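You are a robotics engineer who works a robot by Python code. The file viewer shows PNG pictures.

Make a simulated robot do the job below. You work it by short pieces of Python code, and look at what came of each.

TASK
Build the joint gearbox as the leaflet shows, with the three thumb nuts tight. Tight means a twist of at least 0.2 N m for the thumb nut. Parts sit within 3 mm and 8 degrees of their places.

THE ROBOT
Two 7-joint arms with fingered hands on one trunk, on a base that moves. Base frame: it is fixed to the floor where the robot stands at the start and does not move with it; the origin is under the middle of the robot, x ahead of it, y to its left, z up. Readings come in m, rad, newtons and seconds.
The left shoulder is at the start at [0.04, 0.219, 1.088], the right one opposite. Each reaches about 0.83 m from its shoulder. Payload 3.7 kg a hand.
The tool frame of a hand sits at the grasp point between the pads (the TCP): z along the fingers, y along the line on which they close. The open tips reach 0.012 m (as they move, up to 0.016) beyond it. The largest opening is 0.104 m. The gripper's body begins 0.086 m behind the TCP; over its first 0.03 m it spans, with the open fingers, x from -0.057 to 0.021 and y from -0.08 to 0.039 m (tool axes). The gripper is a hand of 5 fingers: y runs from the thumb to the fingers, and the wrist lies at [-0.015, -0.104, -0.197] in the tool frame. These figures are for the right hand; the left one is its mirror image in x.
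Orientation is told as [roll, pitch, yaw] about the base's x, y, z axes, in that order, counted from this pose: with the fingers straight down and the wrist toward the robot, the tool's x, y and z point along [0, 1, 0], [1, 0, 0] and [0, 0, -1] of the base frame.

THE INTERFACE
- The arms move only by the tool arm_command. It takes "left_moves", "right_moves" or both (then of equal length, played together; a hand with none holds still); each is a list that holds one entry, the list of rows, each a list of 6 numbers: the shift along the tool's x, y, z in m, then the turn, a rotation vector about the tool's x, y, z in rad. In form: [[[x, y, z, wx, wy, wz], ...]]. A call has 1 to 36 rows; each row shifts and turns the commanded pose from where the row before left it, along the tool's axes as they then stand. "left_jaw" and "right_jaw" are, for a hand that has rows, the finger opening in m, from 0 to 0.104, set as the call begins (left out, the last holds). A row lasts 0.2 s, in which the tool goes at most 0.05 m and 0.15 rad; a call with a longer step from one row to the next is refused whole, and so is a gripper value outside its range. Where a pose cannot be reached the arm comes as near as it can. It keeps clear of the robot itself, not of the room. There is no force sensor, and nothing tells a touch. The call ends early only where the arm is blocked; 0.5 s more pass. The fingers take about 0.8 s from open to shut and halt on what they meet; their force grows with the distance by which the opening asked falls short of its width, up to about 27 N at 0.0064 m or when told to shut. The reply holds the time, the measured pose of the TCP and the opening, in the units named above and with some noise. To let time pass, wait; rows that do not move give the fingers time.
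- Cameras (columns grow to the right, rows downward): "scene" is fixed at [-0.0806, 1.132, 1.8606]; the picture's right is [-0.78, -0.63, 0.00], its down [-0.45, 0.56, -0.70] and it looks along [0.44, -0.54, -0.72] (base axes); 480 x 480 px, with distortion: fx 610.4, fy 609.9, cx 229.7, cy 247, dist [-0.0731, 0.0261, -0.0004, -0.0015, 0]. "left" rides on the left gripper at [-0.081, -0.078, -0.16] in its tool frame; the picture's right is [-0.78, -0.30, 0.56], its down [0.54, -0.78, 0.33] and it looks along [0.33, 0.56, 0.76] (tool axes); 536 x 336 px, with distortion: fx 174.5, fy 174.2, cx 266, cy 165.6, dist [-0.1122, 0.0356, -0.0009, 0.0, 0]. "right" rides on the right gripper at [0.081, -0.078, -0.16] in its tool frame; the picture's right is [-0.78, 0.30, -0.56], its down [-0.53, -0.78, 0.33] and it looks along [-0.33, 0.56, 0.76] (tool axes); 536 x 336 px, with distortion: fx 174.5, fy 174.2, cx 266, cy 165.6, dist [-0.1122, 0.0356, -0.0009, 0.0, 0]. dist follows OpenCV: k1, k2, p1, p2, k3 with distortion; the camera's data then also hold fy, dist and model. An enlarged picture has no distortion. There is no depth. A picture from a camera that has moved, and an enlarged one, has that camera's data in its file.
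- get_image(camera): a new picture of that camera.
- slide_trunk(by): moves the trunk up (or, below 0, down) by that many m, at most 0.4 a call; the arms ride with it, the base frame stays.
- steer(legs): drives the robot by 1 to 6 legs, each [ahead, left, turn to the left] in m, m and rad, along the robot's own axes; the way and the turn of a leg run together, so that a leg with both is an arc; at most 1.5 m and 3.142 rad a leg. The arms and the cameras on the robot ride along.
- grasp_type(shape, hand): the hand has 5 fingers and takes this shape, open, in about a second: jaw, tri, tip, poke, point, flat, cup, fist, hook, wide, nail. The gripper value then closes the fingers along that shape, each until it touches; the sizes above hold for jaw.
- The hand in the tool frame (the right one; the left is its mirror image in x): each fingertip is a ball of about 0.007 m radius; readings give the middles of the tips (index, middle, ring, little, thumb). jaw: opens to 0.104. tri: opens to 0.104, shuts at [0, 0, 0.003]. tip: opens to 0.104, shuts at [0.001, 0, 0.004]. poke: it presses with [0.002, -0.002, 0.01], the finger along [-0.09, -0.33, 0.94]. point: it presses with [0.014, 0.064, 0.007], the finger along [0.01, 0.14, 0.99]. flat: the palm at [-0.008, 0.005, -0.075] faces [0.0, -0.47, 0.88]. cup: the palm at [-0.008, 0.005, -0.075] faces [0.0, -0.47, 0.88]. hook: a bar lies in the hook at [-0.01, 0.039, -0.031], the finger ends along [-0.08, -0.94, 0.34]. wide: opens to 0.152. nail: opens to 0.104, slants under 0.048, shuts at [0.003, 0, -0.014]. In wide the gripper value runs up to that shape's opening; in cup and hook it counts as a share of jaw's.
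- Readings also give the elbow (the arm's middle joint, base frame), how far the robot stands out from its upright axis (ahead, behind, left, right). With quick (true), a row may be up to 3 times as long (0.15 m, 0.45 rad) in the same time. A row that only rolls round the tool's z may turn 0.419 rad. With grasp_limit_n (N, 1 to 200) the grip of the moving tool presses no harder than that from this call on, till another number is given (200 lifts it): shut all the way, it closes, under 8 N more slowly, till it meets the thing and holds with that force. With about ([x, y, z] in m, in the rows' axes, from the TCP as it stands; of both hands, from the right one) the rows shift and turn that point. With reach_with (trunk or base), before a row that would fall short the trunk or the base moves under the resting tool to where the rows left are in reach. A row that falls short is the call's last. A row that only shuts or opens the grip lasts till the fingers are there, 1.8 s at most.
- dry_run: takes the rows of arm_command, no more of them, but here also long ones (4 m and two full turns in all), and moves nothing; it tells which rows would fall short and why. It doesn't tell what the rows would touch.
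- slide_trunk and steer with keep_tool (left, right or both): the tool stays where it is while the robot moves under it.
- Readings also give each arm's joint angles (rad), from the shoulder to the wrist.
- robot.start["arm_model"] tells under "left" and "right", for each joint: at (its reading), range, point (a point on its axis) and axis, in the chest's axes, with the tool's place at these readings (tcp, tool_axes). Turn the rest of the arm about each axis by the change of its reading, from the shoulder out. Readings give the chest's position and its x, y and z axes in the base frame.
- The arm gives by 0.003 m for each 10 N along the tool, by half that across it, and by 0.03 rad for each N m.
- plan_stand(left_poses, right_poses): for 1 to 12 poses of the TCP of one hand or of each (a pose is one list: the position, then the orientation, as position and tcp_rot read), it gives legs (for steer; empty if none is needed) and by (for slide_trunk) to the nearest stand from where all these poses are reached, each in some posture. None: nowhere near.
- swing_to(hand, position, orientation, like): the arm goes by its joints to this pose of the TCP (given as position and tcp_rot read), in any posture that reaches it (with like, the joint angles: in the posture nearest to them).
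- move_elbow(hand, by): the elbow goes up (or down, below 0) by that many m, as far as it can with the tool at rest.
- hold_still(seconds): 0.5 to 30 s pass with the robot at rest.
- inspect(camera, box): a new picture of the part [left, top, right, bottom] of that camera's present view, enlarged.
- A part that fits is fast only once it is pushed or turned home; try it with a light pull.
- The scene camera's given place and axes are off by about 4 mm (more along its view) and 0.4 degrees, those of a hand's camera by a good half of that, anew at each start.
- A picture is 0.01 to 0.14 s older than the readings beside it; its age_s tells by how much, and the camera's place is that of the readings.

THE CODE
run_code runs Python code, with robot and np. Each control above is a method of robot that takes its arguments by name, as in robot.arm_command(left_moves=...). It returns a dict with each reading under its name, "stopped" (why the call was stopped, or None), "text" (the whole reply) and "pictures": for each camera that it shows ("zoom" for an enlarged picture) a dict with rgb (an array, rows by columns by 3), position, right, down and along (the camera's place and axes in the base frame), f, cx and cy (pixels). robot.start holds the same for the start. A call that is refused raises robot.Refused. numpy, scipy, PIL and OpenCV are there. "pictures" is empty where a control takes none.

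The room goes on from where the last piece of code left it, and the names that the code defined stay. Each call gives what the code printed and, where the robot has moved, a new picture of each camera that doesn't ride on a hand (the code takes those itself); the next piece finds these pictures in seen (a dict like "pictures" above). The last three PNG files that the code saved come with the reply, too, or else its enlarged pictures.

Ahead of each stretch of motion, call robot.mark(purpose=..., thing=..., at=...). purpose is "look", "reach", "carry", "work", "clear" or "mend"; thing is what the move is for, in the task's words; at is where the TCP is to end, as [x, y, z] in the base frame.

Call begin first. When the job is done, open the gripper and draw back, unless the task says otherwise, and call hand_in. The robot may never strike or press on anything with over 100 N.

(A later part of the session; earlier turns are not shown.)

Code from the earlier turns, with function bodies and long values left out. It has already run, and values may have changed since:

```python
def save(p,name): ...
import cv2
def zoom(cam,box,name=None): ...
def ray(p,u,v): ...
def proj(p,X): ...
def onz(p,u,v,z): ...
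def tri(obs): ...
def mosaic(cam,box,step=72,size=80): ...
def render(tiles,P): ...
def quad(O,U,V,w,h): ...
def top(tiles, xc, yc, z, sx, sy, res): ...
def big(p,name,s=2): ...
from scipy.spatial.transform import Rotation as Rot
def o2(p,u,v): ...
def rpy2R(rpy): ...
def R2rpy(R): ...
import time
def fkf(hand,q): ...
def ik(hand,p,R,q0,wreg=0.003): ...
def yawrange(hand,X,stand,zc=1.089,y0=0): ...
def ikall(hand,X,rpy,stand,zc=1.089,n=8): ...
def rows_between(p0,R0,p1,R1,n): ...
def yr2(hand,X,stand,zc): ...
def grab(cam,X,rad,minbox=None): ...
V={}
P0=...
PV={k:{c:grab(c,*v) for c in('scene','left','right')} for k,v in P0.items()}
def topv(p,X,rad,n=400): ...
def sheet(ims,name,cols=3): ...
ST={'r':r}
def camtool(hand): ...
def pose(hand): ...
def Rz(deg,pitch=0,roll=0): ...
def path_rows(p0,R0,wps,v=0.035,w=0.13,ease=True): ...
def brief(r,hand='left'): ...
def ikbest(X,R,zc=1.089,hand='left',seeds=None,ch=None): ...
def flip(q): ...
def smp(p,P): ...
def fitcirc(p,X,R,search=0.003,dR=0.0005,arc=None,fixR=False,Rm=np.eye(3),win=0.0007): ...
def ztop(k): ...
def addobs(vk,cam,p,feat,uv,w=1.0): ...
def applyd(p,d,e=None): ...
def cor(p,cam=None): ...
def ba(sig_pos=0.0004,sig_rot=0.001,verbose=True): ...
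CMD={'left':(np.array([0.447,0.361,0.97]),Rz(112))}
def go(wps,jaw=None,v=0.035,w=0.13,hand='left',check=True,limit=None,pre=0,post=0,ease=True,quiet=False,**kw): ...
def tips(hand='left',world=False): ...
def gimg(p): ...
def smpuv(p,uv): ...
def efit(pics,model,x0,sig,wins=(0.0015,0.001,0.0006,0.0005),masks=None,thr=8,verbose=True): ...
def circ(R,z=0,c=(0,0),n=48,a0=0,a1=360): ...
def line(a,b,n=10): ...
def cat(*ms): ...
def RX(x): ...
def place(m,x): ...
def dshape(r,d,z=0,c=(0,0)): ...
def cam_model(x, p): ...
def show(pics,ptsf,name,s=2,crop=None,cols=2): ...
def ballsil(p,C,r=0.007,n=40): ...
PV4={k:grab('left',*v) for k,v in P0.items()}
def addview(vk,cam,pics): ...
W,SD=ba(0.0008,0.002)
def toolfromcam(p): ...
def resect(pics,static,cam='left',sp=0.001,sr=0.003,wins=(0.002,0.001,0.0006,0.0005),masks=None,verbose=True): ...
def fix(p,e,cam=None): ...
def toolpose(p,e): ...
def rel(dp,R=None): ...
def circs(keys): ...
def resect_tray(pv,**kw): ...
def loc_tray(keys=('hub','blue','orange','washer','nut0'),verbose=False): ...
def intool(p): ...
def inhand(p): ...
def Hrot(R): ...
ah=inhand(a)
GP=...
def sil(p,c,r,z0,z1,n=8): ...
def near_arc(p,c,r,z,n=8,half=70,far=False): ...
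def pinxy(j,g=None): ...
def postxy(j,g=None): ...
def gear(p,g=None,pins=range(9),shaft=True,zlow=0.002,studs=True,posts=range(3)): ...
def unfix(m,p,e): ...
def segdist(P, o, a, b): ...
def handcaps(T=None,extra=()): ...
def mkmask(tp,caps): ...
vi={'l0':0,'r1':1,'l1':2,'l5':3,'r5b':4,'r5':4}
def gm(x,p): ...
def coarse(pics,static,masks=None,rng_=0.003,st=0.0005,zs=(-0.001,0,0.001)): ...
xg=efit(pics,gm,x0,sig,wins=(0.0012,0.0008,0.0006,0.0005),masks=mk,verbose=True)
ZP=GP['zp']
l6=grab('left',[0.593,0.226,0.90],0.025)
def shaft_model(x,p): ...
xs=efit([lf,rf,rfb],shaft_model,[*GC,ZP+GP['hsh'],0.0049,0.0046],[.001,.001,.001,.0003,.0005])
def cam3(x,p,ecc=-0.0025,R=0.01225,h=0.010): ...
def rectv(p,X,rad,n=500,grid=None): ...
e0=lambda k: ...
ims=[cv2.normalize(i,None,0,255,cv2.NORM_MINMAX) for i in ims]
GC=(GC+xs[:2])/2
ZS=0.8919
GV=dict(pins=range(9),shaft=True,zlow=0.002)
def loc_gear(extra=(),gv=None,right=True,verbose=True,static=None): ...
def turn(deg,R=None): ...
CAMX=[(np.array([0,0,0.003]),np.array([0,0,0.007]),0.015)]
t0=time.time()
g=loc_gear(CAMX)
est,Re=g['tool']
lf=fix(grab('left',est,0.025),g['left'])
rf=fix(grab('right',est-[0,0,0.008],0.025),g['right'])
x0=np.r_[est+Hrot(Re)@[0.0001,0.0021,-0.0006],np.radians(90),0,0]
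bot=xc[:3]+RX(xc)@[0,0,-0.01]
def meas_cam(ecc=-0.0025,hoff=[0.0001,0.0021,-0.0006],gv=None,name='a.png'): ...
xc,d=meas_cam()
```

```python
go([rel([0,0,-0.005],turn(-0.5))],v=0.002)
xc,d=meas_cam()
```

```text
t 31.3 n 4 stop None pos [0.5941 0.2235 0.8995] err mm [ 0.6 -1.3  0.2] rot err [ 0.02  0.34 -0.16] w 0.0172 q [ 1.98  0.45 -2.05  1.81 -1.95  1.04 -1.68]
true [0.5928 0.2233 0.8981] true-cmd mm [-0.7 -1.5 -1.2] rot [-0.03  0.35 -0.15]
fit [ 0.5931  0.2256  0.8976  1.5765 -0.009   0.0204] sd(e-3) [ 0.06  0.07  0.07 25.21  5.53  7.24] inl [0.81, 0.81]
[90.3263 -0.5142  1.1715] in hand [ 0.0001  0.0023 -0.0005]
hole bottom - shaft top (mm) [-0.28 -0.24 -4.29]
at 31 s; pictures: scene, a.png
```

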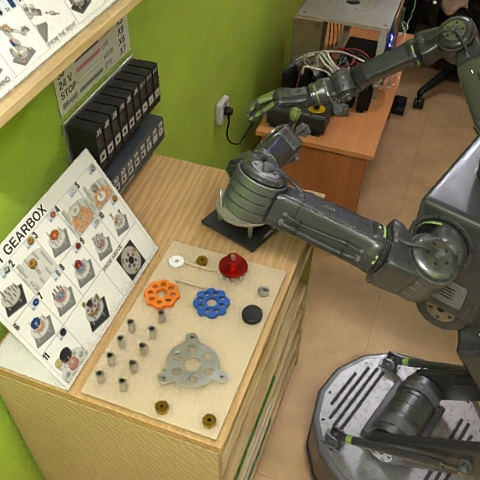

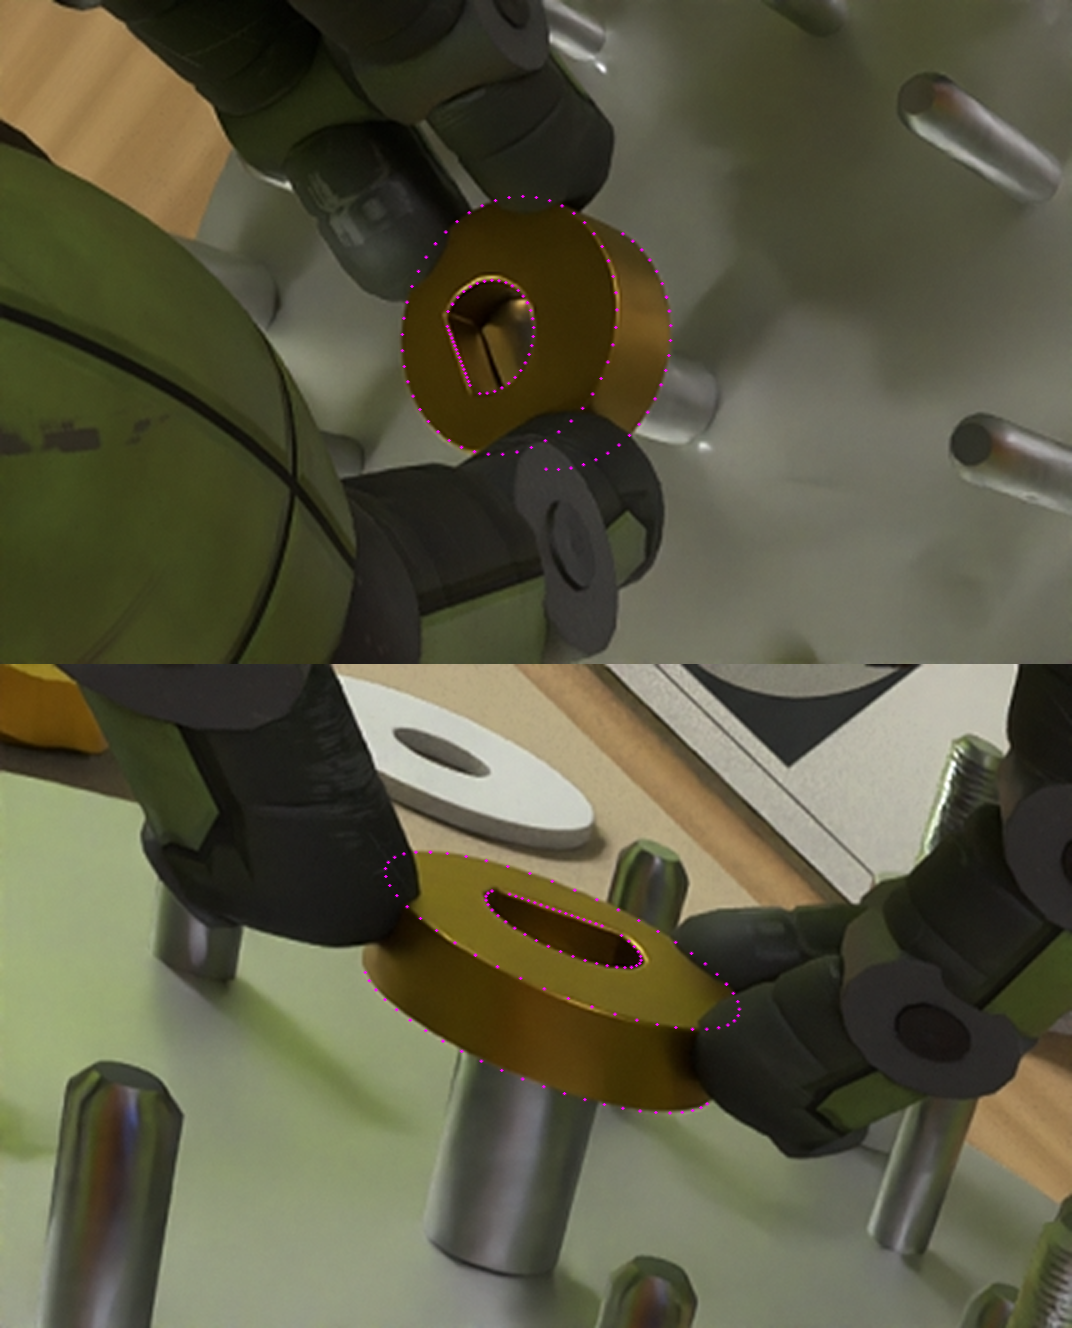

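```python
g=loc_gear(CAMX,verbose=False); est,Re=g['tool']
def sidev(p,est,Re,xoff,rad=0.07,n=700,zc=0.03):
    Y=Re[:,1];Zt=Re[:,2]; O=est+Re[:,0]*xoff-Y*rad-Zt*(rad+zc)
    im=render([p],quad(O,2*rad*Y,2*rad*Zt,n,n)).copy(); k=n/(2*rad)
    for v in np.arange(-0.1,0.1,0.01):
        x=int((v+rad)*k); y=int((v+rad+zc)*k)
        if 0<=x<n: im[::5,x]=(255,255,0) if abs(v)>1e-6 else (255,0,0)
        if 0<=y<n: im[y,::5]=(255,255,0) if abs(v)>1e-6 else (255,0,0)
    return im
rf=fix(zoom('right',[20,0,200,112]),g['right'],'right'); lf=fix(grab('left',est+[0,0,0.02],0.06),g['left'])
sheet([sidev(rf,est,Re,-0.009),sidev(lf,est,Re,-0.009)],'a.png',2)
```

```text
true [0.5928 0.2232 0.8981] true-cmd mm [-0.7 -1.5 -1.2] rot [-0.01  0.35 -0.14]
at 31 s; pictures: a.png
```

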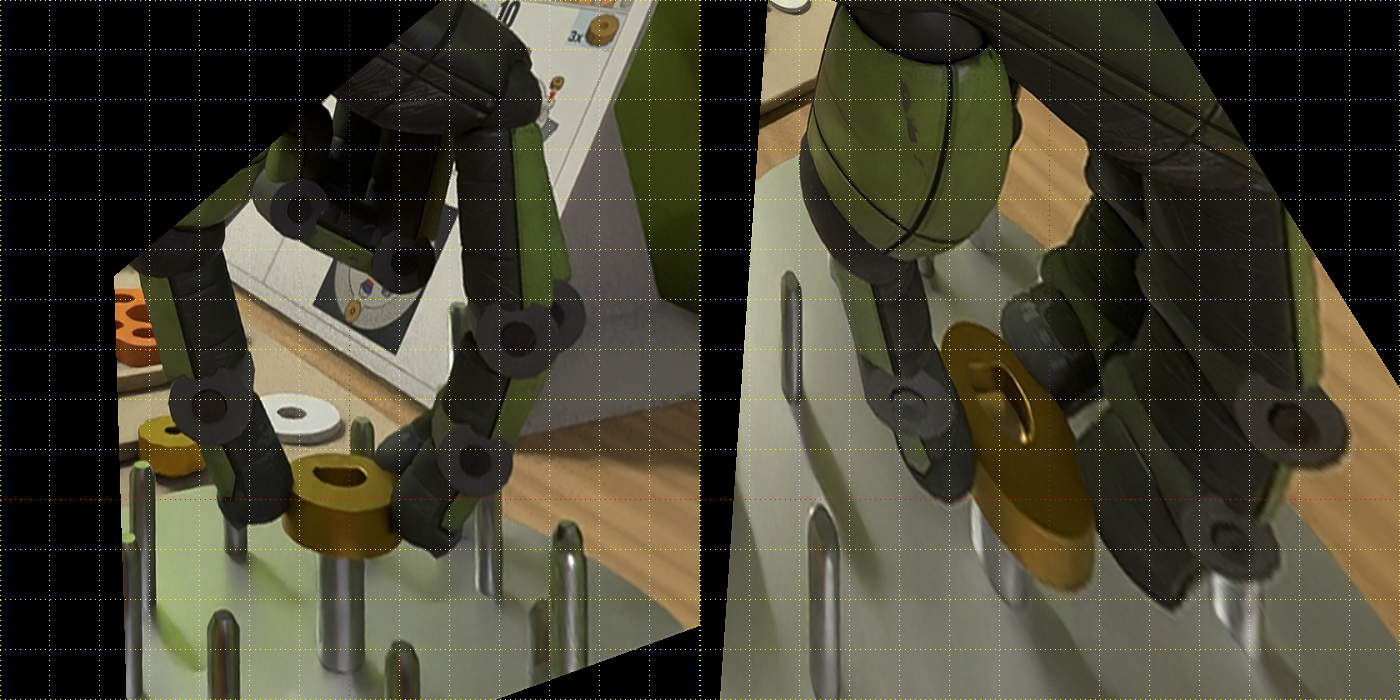

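```python
robot.mark(purpose='carry',thing='brass cam',at=[0.593,0.2235,0.870])
go([rel([0.0003,0.0003,-0.028])],v=0.006)
xc,d=meas_cam(gv=dict(GV,shaft=False)); print('bottom over plate',xc[2]-0.01-ZP)
```

```text
t 32.8 n 6 stop None pos [0.5947 0.225  0.8726] err mm [ 0.9 -0.1  1.3] rot err [ 0.07  0.28 -0.04] w 0.0171 q [ 1.93  0.44 -2.09  1.81 -2.02  1.01 -1.62]
true [0.5935 0.2238 0.8705] true-cmd mm [-0.3 -1.3 -0.8] rot [ 0.07  0.33 -0.01]
fit [ 0.5937  0.226   0.8703  1.5272 -0.0026  0.0221] sd(e-3) [ 0.07  0.09  0.1  31.17  6.43  8.54] inl [0.59, 0.55]
[87.4995 -0.1475  1.267 ] in hand [ 0.      0.0022 -0.0002]
hole bottom - shaft top (mm) [  0.27   0.23 -31.63]
bottom over plate 0.0014746213817599108
at 33 s; pictures: scene, a.png
```

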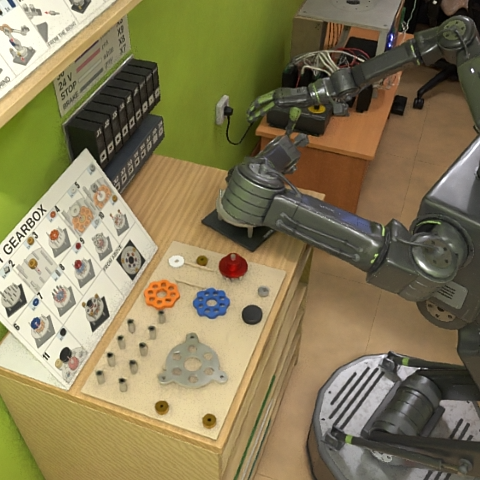

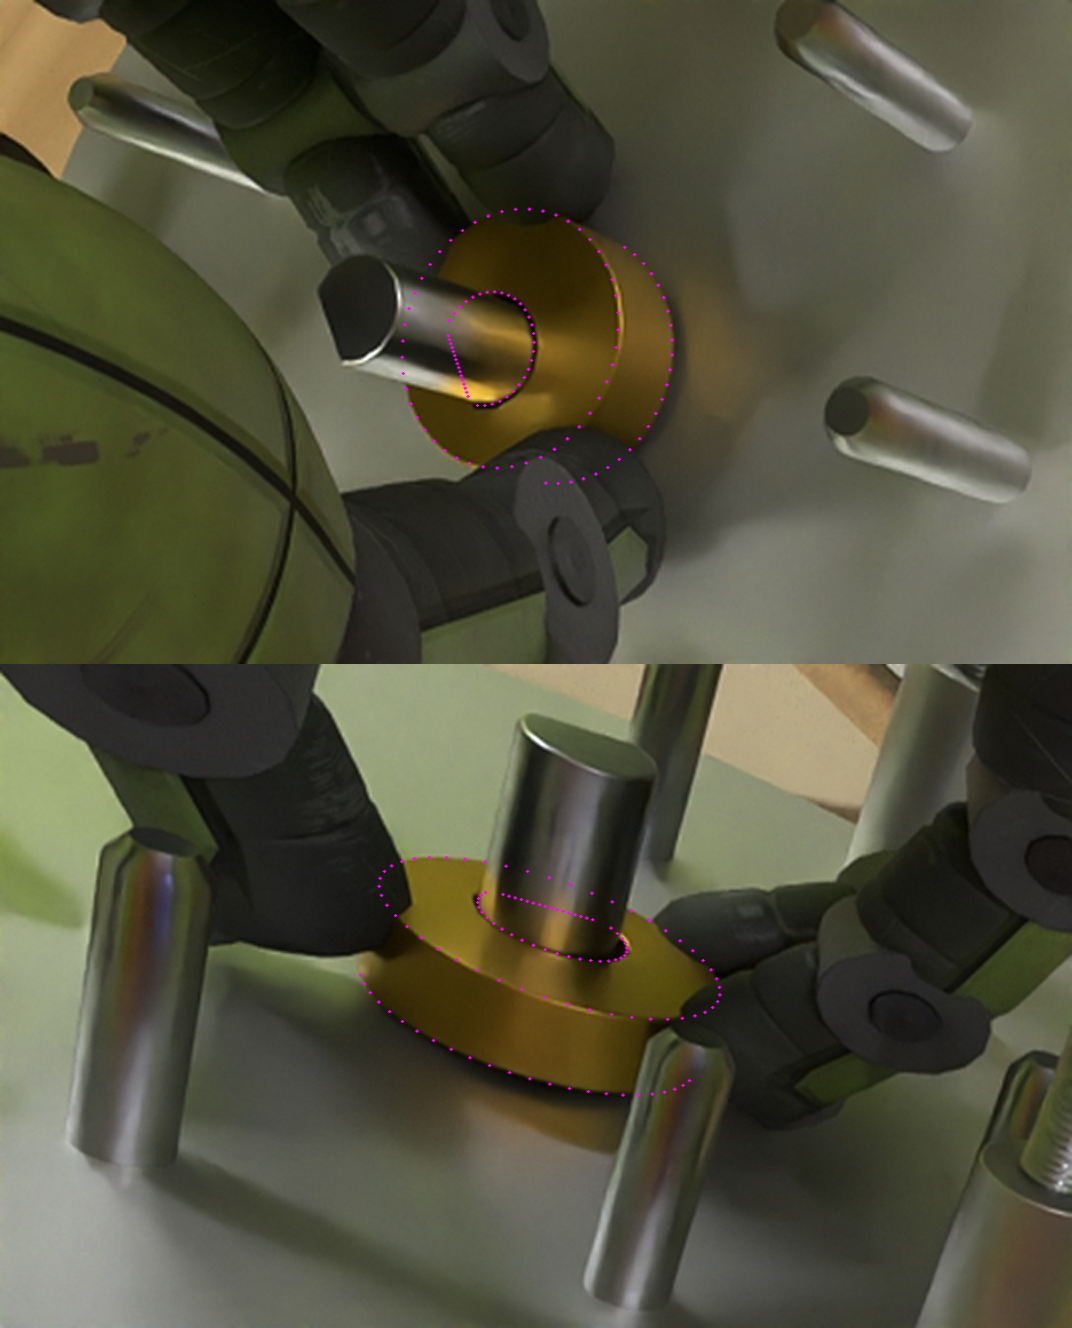

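```python
go([rel([0,0,-0.0012])],v=0.005)
robot.mark(purpose='clear',thing='brass cam',at=[0.593,0.224,0.95])
go([],jaw=0.028,post=1)
Po=W['orange']
go([rel([0,0,0.045]),([0.59,0.26,0.965],Rz(4))],v=0.03)
g=loc_gear(gv=dict(GV,shaft=False),verbose=False)
lf=fix(grab('left',[*GC,0.87],0.025),g['left']); rf=fix(grab('right',[*GC,0.872],0.025),g['right'])
def ring_model(x,p,R=0.01225,h=0.01):
    return cat(near_arc(p,x[:2],R,x[2],36,130),near_arc(p,x[:2],R,x[2]-h,24,80))
xk=efit([lf,rf],ring_model,[GC[0],GC[1]-0.0025,ZP+0.01],[.001]*3); print((xk-[*GC,ZP])*1000)
show([lf,rf],lambda p:ring_model(xk,p)[0],'a.png',cols=1)
```

```text
t 33.2 n 1 stop None pos [0.5937 0.2251 0.8708] err mm [-0.1  0.   0.7] rot err [ 0.07  0.28 -0.04] w 0.0171 q [ 1.93  0.44 -2.09  1.81 -2.03  1.01 -1.62]
t 34.5 n 1 stop None pos [0.5934 0.2248 0.8708] err mm [-0.4 -0.3  0.7] rot err [ 0.07  0.28 -0.04] w 0.0268 q [ 1.93  0.44 -2.09  1.81 -2.03  1.01 -1.62]
t 36.0 n 5 stop None pos [0.5925 0.26   0.9662] err mm [2.5 0.  1.2] rot err [-0.12  0.11 -0.22] w 0.0268 q [ 2.13  0.53 -2.03  1.83 -1.8   1.14 -1.72]
true [0.5903 0.2597 0.9635] true-cmd mm [ 0.3 -0.3 -1.5] rot [-0.17  0.09 -0.26]
fit [0.5926 0.2232 0.8688] sd(e-3) [0.05 0.08 0.09] inl [0.82, 0.82]
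[-0.6062 -2.545   9.9772]
at 36 s; pictures: scene, a.png
```

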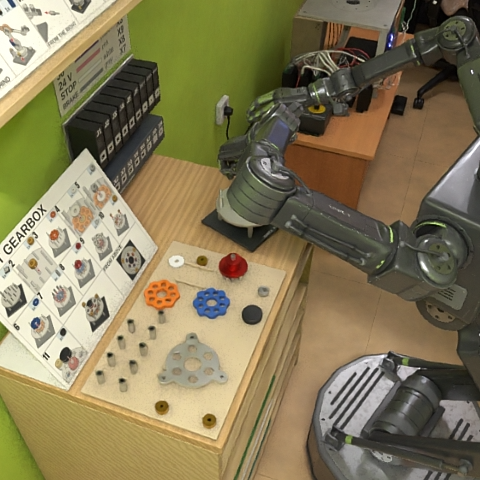

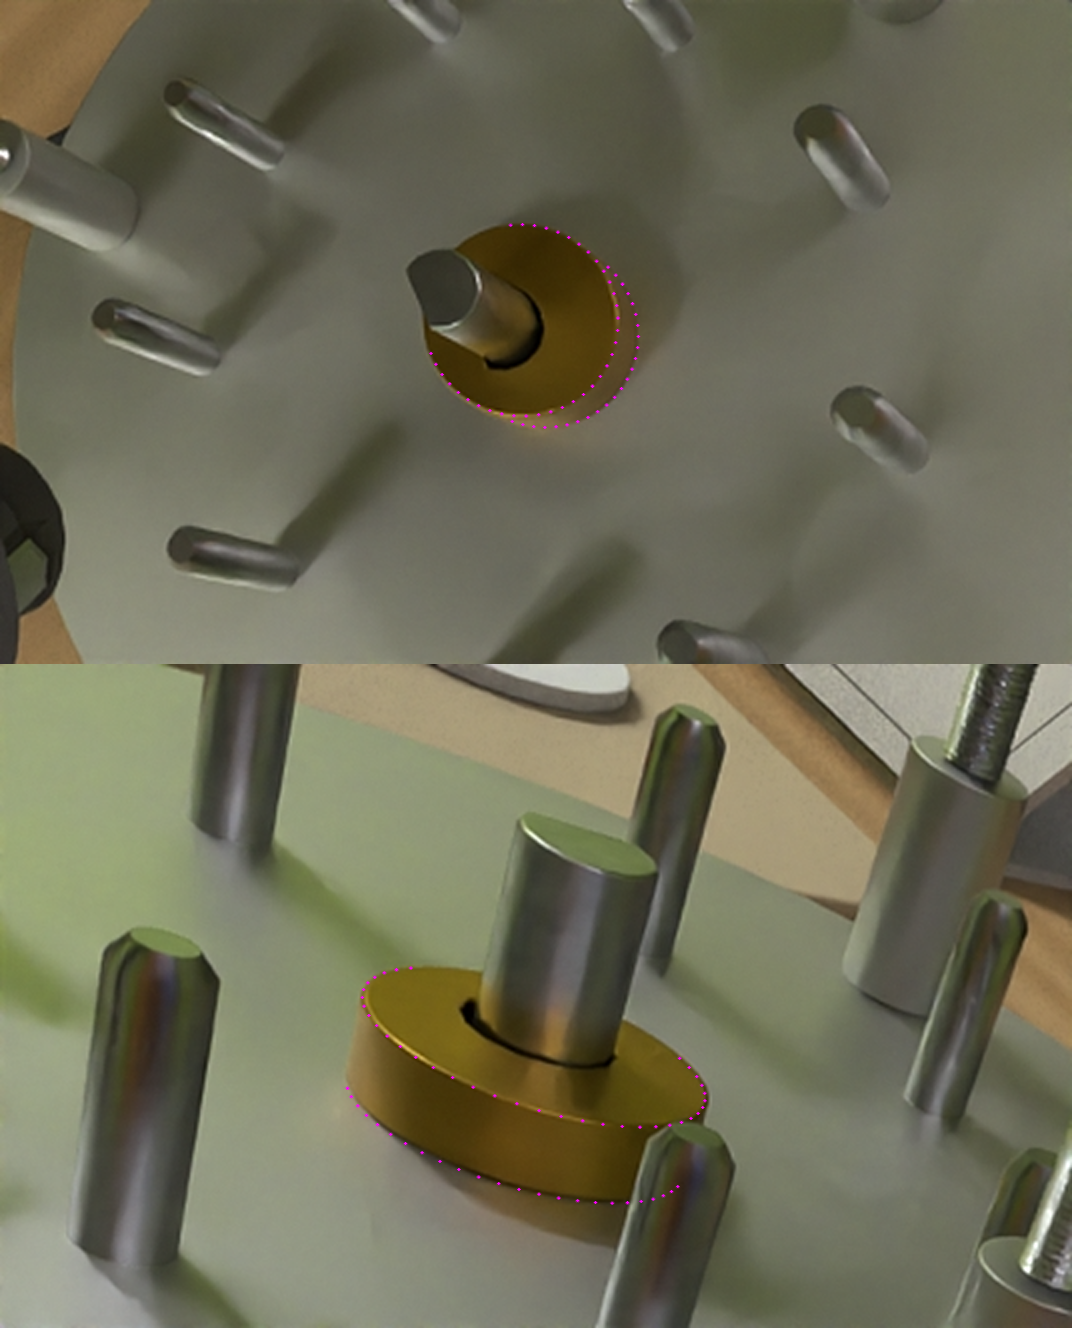

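```python
def cyc(rr,n=128,R=0.046,e=0.0025,z=0):
    t=np.linspace(0,2*np.pi,n,endpoint=False); P=np.c_[R*np.cos(t)-e*np.cos(9*t),R*np.sin(t)-e*np.sin(9*t)]
    T=np.c_[-R*np.sin(t)+9*e*np.sin(9*t),R*np.cos(t)-9*e*np.cos(9*t)]; T/=np.linalg.norm(T,axis=1)[:,None]; N=np.c_[T[:,1],-T[:,0]]
    return np.c_[P-rr*N,z+0*t],np.c_[T,0*t]
def disc_local(rr=0.0075,hoff=22.5,Rh=0.0255,rh=0.0065,rc=0.013,e=0.0025):
    return cat(cyc(rr,e=e),circ(rc,0,(0,0),32),*[circ(rh,0,Rh*np.array([np.cos(a),np.sin(a)]),12) for a in np.radians(hoff+45*np.arange(8))])
def dm(hoff): return lambda x,p:place(disc_local(x[6],hoff,x[7],x[8],x[9],x[10]),x)
e4=np.array([-0.41,0.32,0.63,0.18,0.52,0.22])*1e-3; e3=np.array([0.33,-0.17,0.54,0.44,0.4,-0.25])*1e-3
XD={}
for k,hoff,a0 in(('orange',22.5,-10-22.5),('blue',0,20.5)):
    ps=[cor(PV[k]['scene']),fix(PV[k]['l3'],e3),fix(PV4[k],e4)]
    x=efit(ps,dm(hoff),[*W[k],np.radians(a0),0,0,0.0075,0.0255,0.0065,0.013,0.0025],[.001,.001,.001,.05,0,0,.001,.001,.0005,.0005,.0005]); XD[k]=x; print(k,'valley at',np.degrees(x[3]),(x[6:]*1000).round(2))
    show(ps[1:2],lambda p:dm(hoff)(x,p)[0],k+'.png')
```

```text
fit [ 0.5839  0.5477  0.8196 -0.6095  0.      0.      0.0079  0.0255  0.0066  0.013   0.0025] sd(e-3) [0.02 0.02 0.03 0.8  0.   0.   0.02 0.03 0.02 0.03 0.03] inl [1.0, 0.99, 1.0]
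orange valley at -34.923738063814525 [ 7.92 25.48  6.64 13.02  2.47]
fit [0.4821 0.4961 0.8194 0.3389 0.     0.     0.008  0.0255 0.0067 0.0131 0.0025] sd(e-3) [0.02 0.02 0.03 0.88 0.   0.   0.02 0.03 0.02 0.04 0.03] inl [0.99, 0.96, 0.99]
blue valley at 19.414945860649514 [ 7.97 25.46  6.68 13.07  2.48]
at 36 s; pictures: orange.png, blue.png
```

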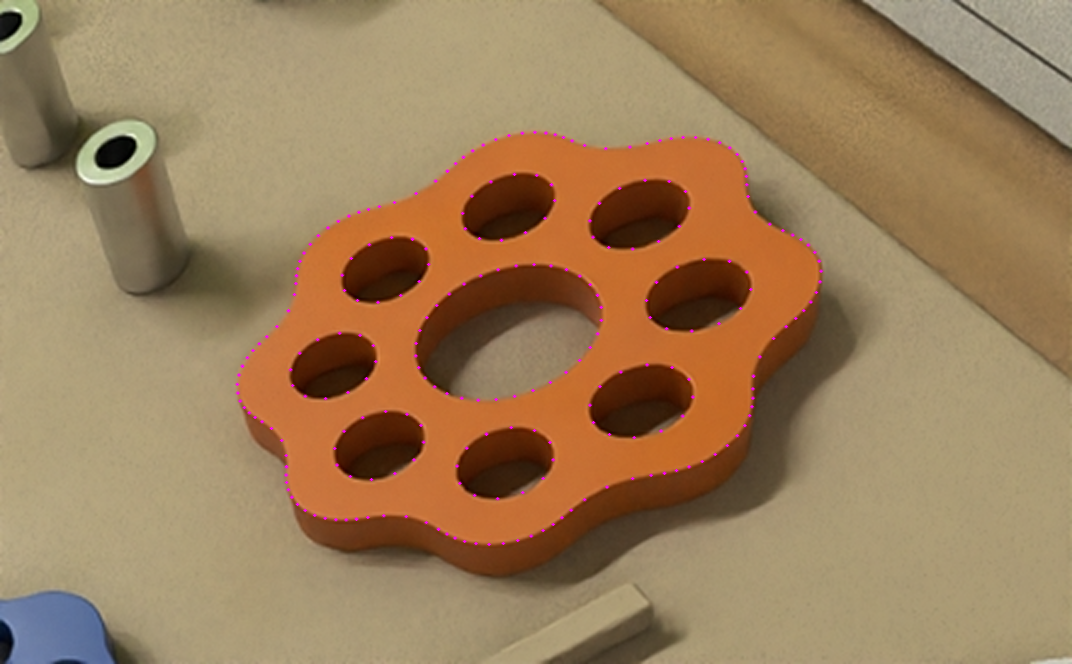

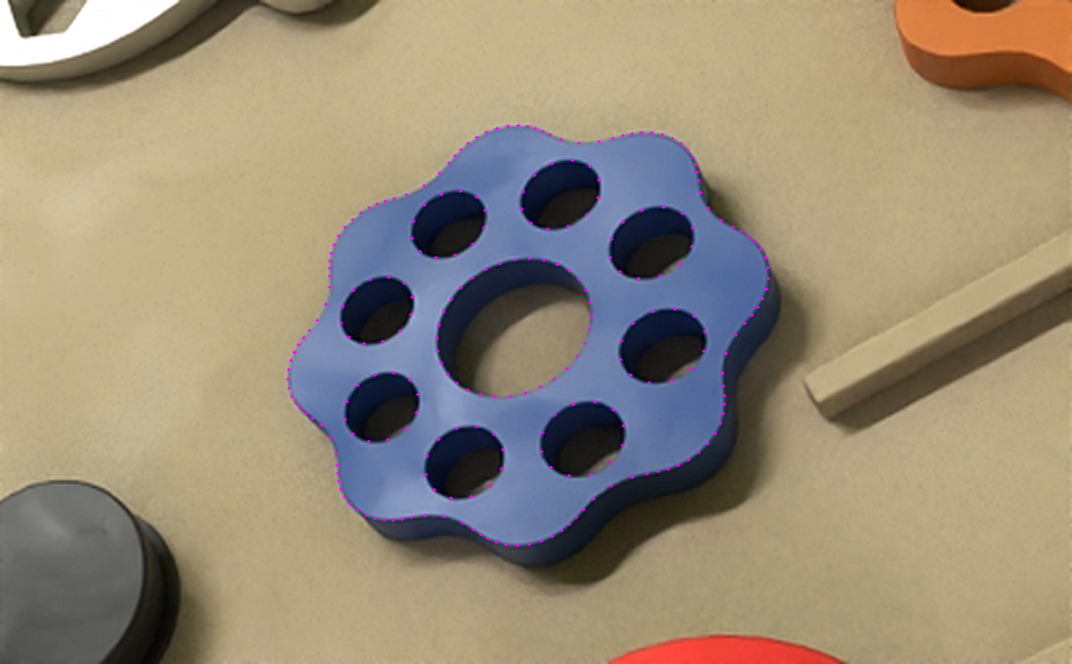

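```python
TH=np.degrees(GP['th'])
PINS=np.array([pinxy(j) for j in range(9)]); POSTS=np.array([postxy(j) for j in range(3)])
def pinch_options(center,valley,mincl):
    P,T=cyc(0.00795-0.0053,n=1440); x=np.r_[center,0,np.radians(valley),0,0]; P,T=place((P,T),x); P=P[:,:2]; N=np.c_[T[:,1],-T[:,0]]
    cl=np.linalg.norm(P[:,None]-PINS[None],axis=-1).min(1); out=[]
    ang=np.degrees(np.arctan2(*(P-center).T[::-1])); idx=np.where(cl>=mincl)[0]
    for i in idx:
        if not -75<ang[i]<105: continue
        js=idx; d=P[i]-P[js]; L=np.linalg.norm(d,axis=1); d=d/L[:,None]
        a1=np.degrees(np.arccos(np.clip(d@N[i],-1,1))); a2=np.degrees(np.arccos(np.clip(-(d*N[js]).sum(1),-1,1))); off=np.abs(d[:,0]*(center-P[i])[1]-d[:,1]*(center-P[i])[0])
        sc=np.maximum(a1,a2)+off*2000+1000*(L<0.07); j=np.argmin(sc)
        out.append((sc[j],ang[i],ang[js[j]],a1[j],a2[j],off[j]*1000,np.degrees(np.arctan2(d[j,1],d[j,0])),cl[i]*1000,cl[js[j]]*1000,np.linalg.norm(P[i]-POSTS,axis=1).min()*1000,np.linalg.norm(P[js[j]]-POSTS,axis=1).min()*1000,L[j]*1000))
    out=np.array(sorted(out)); keep=[]
    for o in out:
        if all(abs(o[1]-k[1])>15 for k in keep): keep.append(o)
    return np.array(keep).round(1)
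print('score idx_ang thumb_ang a1 a2 off yaw cl1 cl2 post1 post2 L')
u=np.array([np.cos(GP['th']),np.sin(GP['th'])])
for mc in(0.012,0.013):
    print(mc,'orange\n',pinch_options(xk[:2],TH,mc)); print('blue\n',pinch_options(GC-0.0025*u,TH+22.5,mc))
```

```text
score idx_ang thumb_ang a1 a2 off yaw cl1 cl2 post1 post2 L
code49:9: RuntimeWarning: invalid value encountered in divide
  js=idx; d=P[i]-P[js]; L=np.linalg.norm(d,axis=1); d=d/L[:,None]
0.012 orange
 [[  nan -74.4 -74.4   nan   nan   nan   nan  12.1  12.1  19.1  19.1   0. ]
 [  nan -32.3 -32.3   nan   nan   nan   nan  12.1  12.1  38.9  38.9   0. ]
 [  nan   7.8   7.8   nan   nan   nan   nan  12.1  12.1  46.8  46.8   0. ]
 [  nan  44.4  44.4   nan   nan   nan   nan  12.   12.   28.   28.    0. ]
 [  nan  82.9  82.9   nan   nan   nan   nan  12.   12.   39.7  39.7   0. ]]
blue
 [[  nan -68.1 -68.1   nan   nan   nan   nan  13.9  13.9  27.7  27.7   0. ]
 [  nan -37.9 -37.9   nan   nan   nan   nan  12.2  12.2  39.6  39.6   0. ]
 [  nan   1.3   1.3   nan   nan   nan   nan  12.   12.   46.6  46.6   0. ]
 [  nan  41.8  41.8   nan   nan   nan   nan  12.   12.   19.2  19.2   0. ]
 [  nan  83.7  83.7   nan   nan   nan   nan  12.1  12.1  38.   38.    0. ]]
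0.013 orange
 [[  nan -73.2 -73.2   nan   nan   nan   nan  13.1  13.1  18.6  18.6   0. ]
 [  nan -31.2 -31.2   nan   nan   nan   nan  13.1  13.1  39.8  39.8   0. ]
 [  nan   9.1   9.1   nan   nan   nan   nan  13.1  13.1  45.7  45.7   0. ]
 [  nan  46.1  46.1   nan   nan   nan   nan  13.   13.   27.6  27.6   0. ]
 [  nan  84.2  84.2   nan   nan   nan   nan  13.1  13.1  40.8  40.8   0. ]]
blue
 [[  nan -68.1 -68.1   nan   nan   nan   nan  13.9  13.9  27.7  27.7   0. ]
 [  nan -36.7 -36.7   nan   nan   nan   nan  13.1  13.1  40.5  40.5   0. ]
 [  nan   2.6   2.6   nan   nan   nan   nan  13.   13.   45.6  45.6   0. ]
 [  nan  43.1  43.1   nan   nan   nan   nan  13.   13.   18.8  18.8   0. ]
 [  nan  84.9  84.9   nan   nan   nan   nan  13.1  13.1  39.   39.    0. ]]
at 36 s; pictures: none, as the robot has not moved
```

```python
def pinch_options(center,valley,mincl):
    P,T=cyc(0.00795-0.0053,n=1440); x=np.r_[center,0,np.radians(valley),0,0]; P,T=place((P,T),x); P=P[:,:2]; N=np.c_[T[:,1],-T[:,0]]
    cl=np.linalg.norm(P[:,None]-PINS[None],axis=-1).min(1); out=[]
    ang=np.degrees(np.arctan2(*(P-center).T[::-1])); idx=np.where(cl>=mincl)[0]
    for i in idx:
        if not -75<ang[i]<105: continue
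        js=idx[np.linalg.norm(P[i]-P[idx],axis=1)>0.07]; d=P[i]-P[js]; L=np.linalg.norm(d,axis=1); d=d/L[:,None]
        a1=np.degrees(np.arccos(np.clip(d@N[i],-1,1))); a2=np.degrees(np.arccos(np.clip(-(d*N[js]).sum(1),-1,1))); off=np.abs(d[:,0]*(center-P[i])[1]-d[:,1]*(center-P[i])[0])
        sc=np.maximum(a1,a2)+off*2000; j=np.argmin(sc)
        out.append((sc[j],ang[i],ang[js[j]],a1[j],a2[j],off[j]*1000,np.degrees(np.arctan2(d[j,1],d[j,0])),cl[i]*1000,cl[js[j]]*1000,np.linalg.norm(P[i]-POSTS,axis=1).min()*1000,np.linalg.norm(P[js[j]]-POSTS,axis=1).min()*1000,L[j]*1000))
    out=np.array(sorted(out)); keep=[]
    for o in out:
        if all(abs(o[1]-k[1])>15 for k in keep): keep.append(o)
    return np.array(keep).round(1)
print('score idx_ang thumb_ang a1 a2 off yaw cl1 cl2 post1 post2 L')
for mc in(0.0115,0.0125):
    print(mc,'orange\n',pinch_options(xk[:2],TH,mc)); print('blue\n',pinch_options(GC-0.0025*u,TH+22.5,mc))
```

```text
score idx_ang thumb_ang a1 a2 off yaw cl1 cl2 post1 post2 L
0.0115 orange
 [[  10.3  -21.8  160.7    1.1    8.3    1.   -20.6   11.6   11.6   47.1   21.2   91.5]
 [  11.7   17.7 -159.1    9.2    0.2    1.3   19.3   11.5   11.6   38.7   37.8   91.4]
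 [  14.5   45.6 -153.1    0.5    0.5    7.    35.8   12.8   16.2   27.8   42.5   85.3]
 [  14.5  -73.2   88.1    0.5    0.5    7.   -82.    13.1   16.2   18.6   43.8   85.3]
 [  14.5   88.1  -73.2    0.5    0.5    7.    98.    16.2   13.1   43.8   18.6   85.3]]
blue
 [[   5.7    0.7  178.1    3.6    3.6    1.    -0.6   11.5   11.5   47.2   20.8   91.6]
 [  14.5   84.3 -114.4    0.5    0.5    7.    75.5   12.6   13.1   38.5   47.5   85.3]
 [  14.5  -66.9   94.4    0.5    0.5    7.   -76.7   13.1   12.6   27.7   46.5   85.3]
 [  14.5   49.4 -111.9    0.5    0.5    7.    58.3   14.7   14.7   18.6   45.8   85.3]
 [  17.5  -38.7  137.6   14.6    4.     1.5  -40.6   11.5   11.5   38.8   37.7   90.9]]
0.0125 orange
 [[  14.5   45.6 -153.1    0.5    0.5    7.    35.8   12.8   16.2   27.8   42.5   85.3]
 [  14.5  -73.2   88.1    0.5    0.5    7.   -82.    13.1   16.2   18.6   43.8   85.3]
 [  14.5   88.1  -73.2    0.5    0.5    7.    98.    16.2   13.1   43.8   18.6   85.3]
 [  15.9  -23.1  161.9    2.5   11.9    2.   -20.6   12.6   12.6   46.1   21.    91.3]
 [  17.3   16.5 -157.8   12.7    3.4    2.3   19.4   12.5   12.6   39.7   38.8   91.2]]
blue
 [[  11.3    1.9  176.8    7.2    7.2    2.    -0.6   12.5   12.5   46.1   20.5   91.4]
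 [  14.5   84.3 -114.4    0.5    0.5    7.    75.5   12.6   13.1   38.5   47.5   85.3]
 [  14.5  -66.9   94.4    0.5    0.5    7.   -76.7   13.1   12.6   27.7   46.5   85.3]
 [  14.5   49.4 -111.9    0.5    0.5    7.    58.3   14.7   14.7   18.6   45.8   85.3]
 [  23.3  -37.3  171.     1.3    1.3   11.   -23.1   12.7   14.7   40.    20.7   87.2]]
at 36 s; pictures: none, as the robot has not moved
```

```python
def left_of(yaw): return np.array([-np.sin(np.radians(yaw)),np.cos(np.radians(yaw)),0])
def fwd(yaw): return np.array([np.cos(np.radians(yaw)),np.sin(np.radians(yaw)),0])
yo=30.1; Po=XD['orange'][:3]-0.0018*left_of(yo)
robot.mark(purpose='reach',thing='orange disc',at=[float(Po[0]),float(Po[1]),0.82])
r=robot.grasp_type(shape='tip',hand='left'); ST['r']=r; print(tips())
go([([0.586,0.45,0.95],Rz(22)),([Po[0],Po[1],0.89],Rz(yo)),([Po[0],Po[1]+0.001,0.848],Rz(yo))],jaw=0.092,v=0.04); print(tips())
def loc_disc(k,hoff):
    p=grab('left',W[k],0.05); st=lambda p:place(disc_local(0.00795,hoff,0.0255,0.00665,0.01305),XD[k])
    mk=mkmask(pose('left'),handcaps()); d=coarse([cor(p)],st,mk,0.003)
    pre=applyd(p,np.zeros(6),np.r_[-d,0,0,0]); e=resect([pre],st,sp=0.0015,wins=(0.001,0.0007,0.0005),masks=mk); e[:3]-=d
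    est,Re=toolpose(p,e); print('true',est.round(4),'true-cmd mm',((est-CMD['left'][0])*1000).round(1),'rot',np.degrees(Rot.from_matrix(Re@CMD['left'][1].T).as_rotvec()).round(2))
    show([fix(p,e)],lambda q:np.vstack([st(q)[0],ballsil(q,(est+tips()@Re.T)[[0,4]])]),'a.png'); return est,Re
est,Re=loc_disc('orange',22.5)
big(grab('scene',est,0.07),'b.png')
```

```text
[[-0.0016  0.0569  0.0034]
 [ 0.0089 -0.0035 -0.0448]
 [ 0.0253 -0.0075 -0.0547]
 [ 0.0369 -0.008  -0.0624]
 [-0.0001 -0.0595  0.0022]]
t 40.1 n 10 stop None pos [0.5865 0.5463 0.8481] err mm [ 1.7 -0.9  0.1] rot err [ 0.    0.   -0.25] w 0.093 q [ 1.92  1.13 -2.16  1.81 -2.16  1.08 -1.73]
[[-0.0009  0.0493  0.0044]
 [ 0.0093 -0.0045 -0.0473]
 [ 0.0253 -0.0075 -0.0547]
 [ 0.0369 -0.008  -0.0624]
 [ 0.0005 -0.0537  0.0028]]
fit [ 0.0002  0.0002 -0.0004 -0.0004  0.0001 -0.    ] sd(e-3) [0.47 0.35 0.41 2.16 2.19 1.41] inl [0.81]
true [0.5854 0.5459 0.8473] true-cmd mm [ 0.6 -1.3 -0.7] rot [ 0.13 -0.19 -0.05]
at 40 s; pictures: scene, a.png, b.png
```

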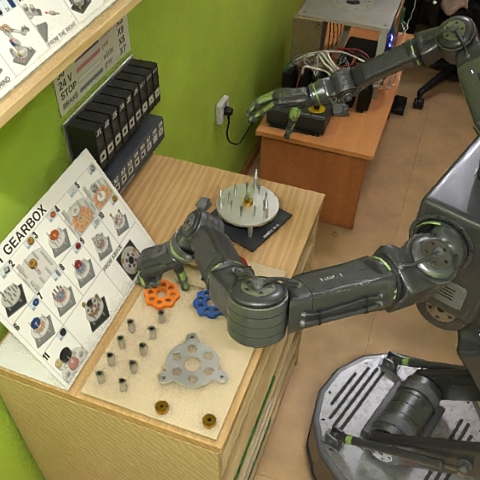

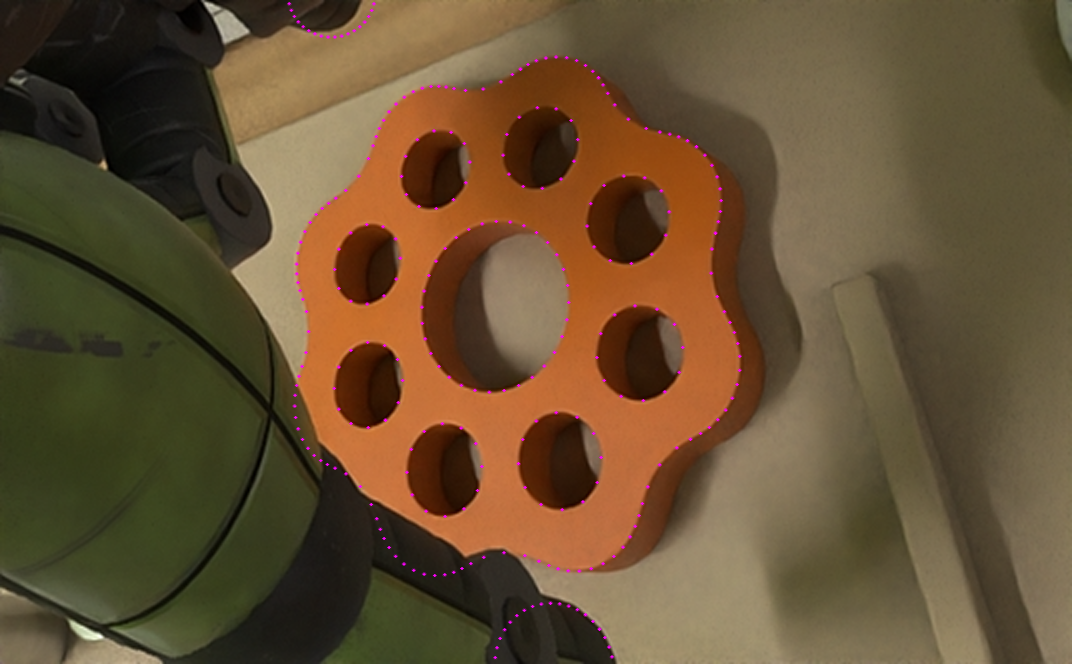

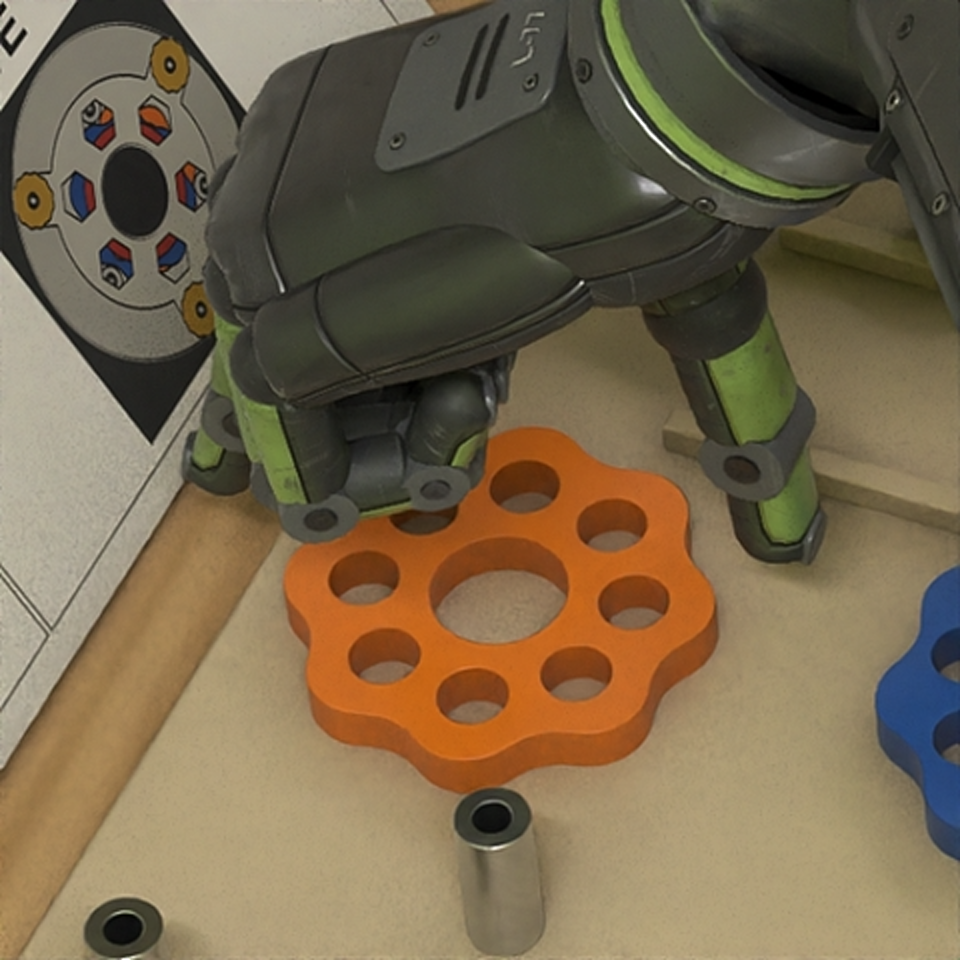

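```python
tgt=Po+0.0018*fwd(yo); tgt[2]=0.8198
go([rel(tgt-est)],jaw=0.097,v=0.012); print(tips(),tgt)
est,Re=loc_disc('orange',22.5)
print('disc centre in hand',Hrot(Re).T@(XD['orange'][:3]-est))
big(grab('left',est,0.065),'b.png')
```

```text
t 41.2 n 4 stop None pos [0.5868 0.5471 0.8222] err mm [ 1.  -1.3  1.7] rot err [ 0.    0.   -0.25] w 0.0923 q [ 1.86  1.12 -2.17  1.79 -2.22  1.03 -1.68]
[[-0.0004  0.0551  0.0025]
 [ 0.0093 -0.0045 -0.0473]
 [ 0.0253 -0.0075 -0.0547]
 [ 0.0369 -0.008  -0.0624]
 [-0.0005 -0.0564  0.0028]] [0.5864 0.5471 0.8198]
fit [ 0.0002  0.0004 -0.0002 -0.0008 -0.      0.0001] sd(e-3) [0.43 0.32 0.42 2.3  2.29 1.55] inl [0.7]
true [0.586  0.5463 0.8209] true-cmd mm [ 0.2 -2.1  0.3] rot [ 0.06 -0.25 -0.05]
disc centre in hand [-0.001   0.0023 -0.0013]
at 41 s; pictures: scene, a.png, b.png
```

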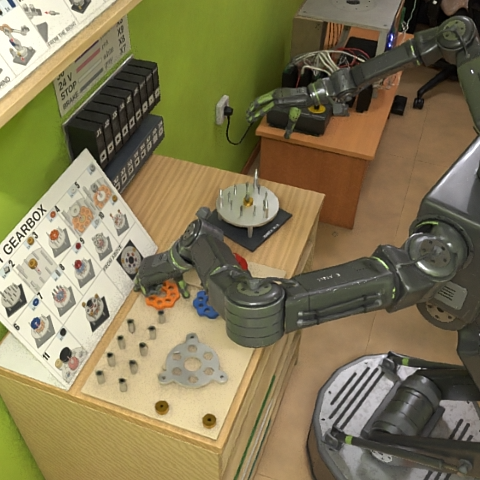

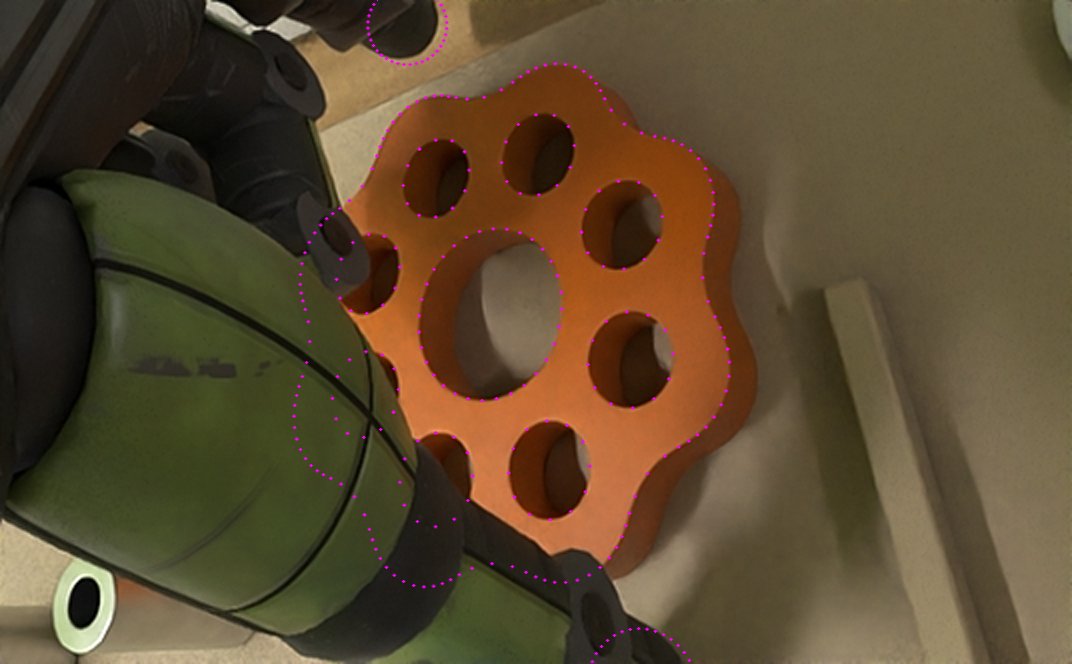

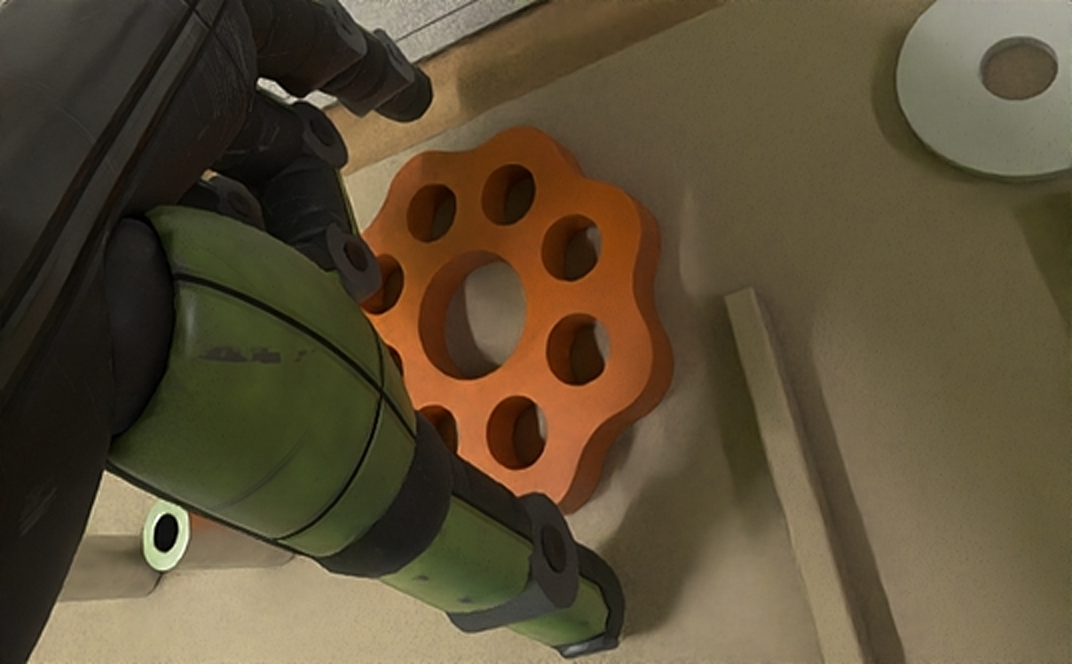

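```python
go([rel([0,0.0002,-0.0017])],v=0.005)
go([],jaw=0.0,limit=7,post=1); print(tips())
pv={k:grab('left',*P0[k]) for k in('washer','nut0','hub')}
pv['washer2']=pv['washer']
e=resect_tray({k:pv[k] for k in('washer','nut0','hub')}); est,Re=toolpose(pv['hub'],e); print(est,(est-CMD['left'][0])*1000)
def disc3(hoff):
    loc=disc_local(0.00795,hoff,0.0255,0.00665,0.01305)
    return lambda x,p:place(loc,x)
a=grab('left',est,0.055); mk=mkmask(pose('left'),handcaps(extra=[(np.array([0.009,0.0,-0.04]),np.array([0.009,0.03,-0.035]),0.01)]))
xo=efit([fix(a,e)],disc3(22.5),XD['orange'][:6],[.002,.002,.0003,.05,.01,.01],wins=(0.002,0.001,0.0006,0.0005),masks=mk); print('in hand',Hrot(Re).T@(xo[:3]-est),np.degrees(xo[3]-R2rpy(Re)[2]))
show([fix(a,e)],lambda p:np.vstack([disc3(22.5)(xo,p)[0],ballsil(p,(est+tips()@Re.T)[[0,4]])]),'a.png')
```

```text
t 41.7 n 1 stop None pos [0.5872 0.5473 0.8187] err mm [ 1.4 -1.3 -0.1] rot err [ 0.    0.   -0.25] w 0.0923 q [ 1.85  1.12 -2.17  1.79 -2.22  1.03 -1.68]
t 43.2 n 1 stop None pos [0.5872 0.5473 0.8191] err mm [ 1.4 -1.3  0.3] rot err [ 0.    0.   -0.25] w 0.0773 q [ 1.85  1.12 -2.17  1.79 -2.22  1.03 -1.68]
[[ 0.0003  0.044   0.0044]
 [ 0.0095 -0.0037 -0.0521]
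 [ 0.0247 -0.007  -0.0598]
 [ 0.0349 -0.0077 -0.0675]
 [ 0.0007 -0.047   0.0025]]
fit [-0.0008 -0.0004  0.0005  0.      0.0002 -0.0005] sd(e-3) [0.38 0.42 0.27 2.59 2.44 1.2 ] inl [1.0, 1.0, 0.21]
[0.5862 0.5463 0.8186] [ 0.4313 -2.2405 -0.1747]
fit [ 0.5842  0.5485  0.8195 -0.5953 -0.0047  0.0055] sd(e-3) [0.07 0.15 0.23 2.37 3.82 4.28] inl [0.59]
in hand [-0.0006  0.0029  0.0008] -64.10174844319234
at 43 s; pictures: scene, a.png
```

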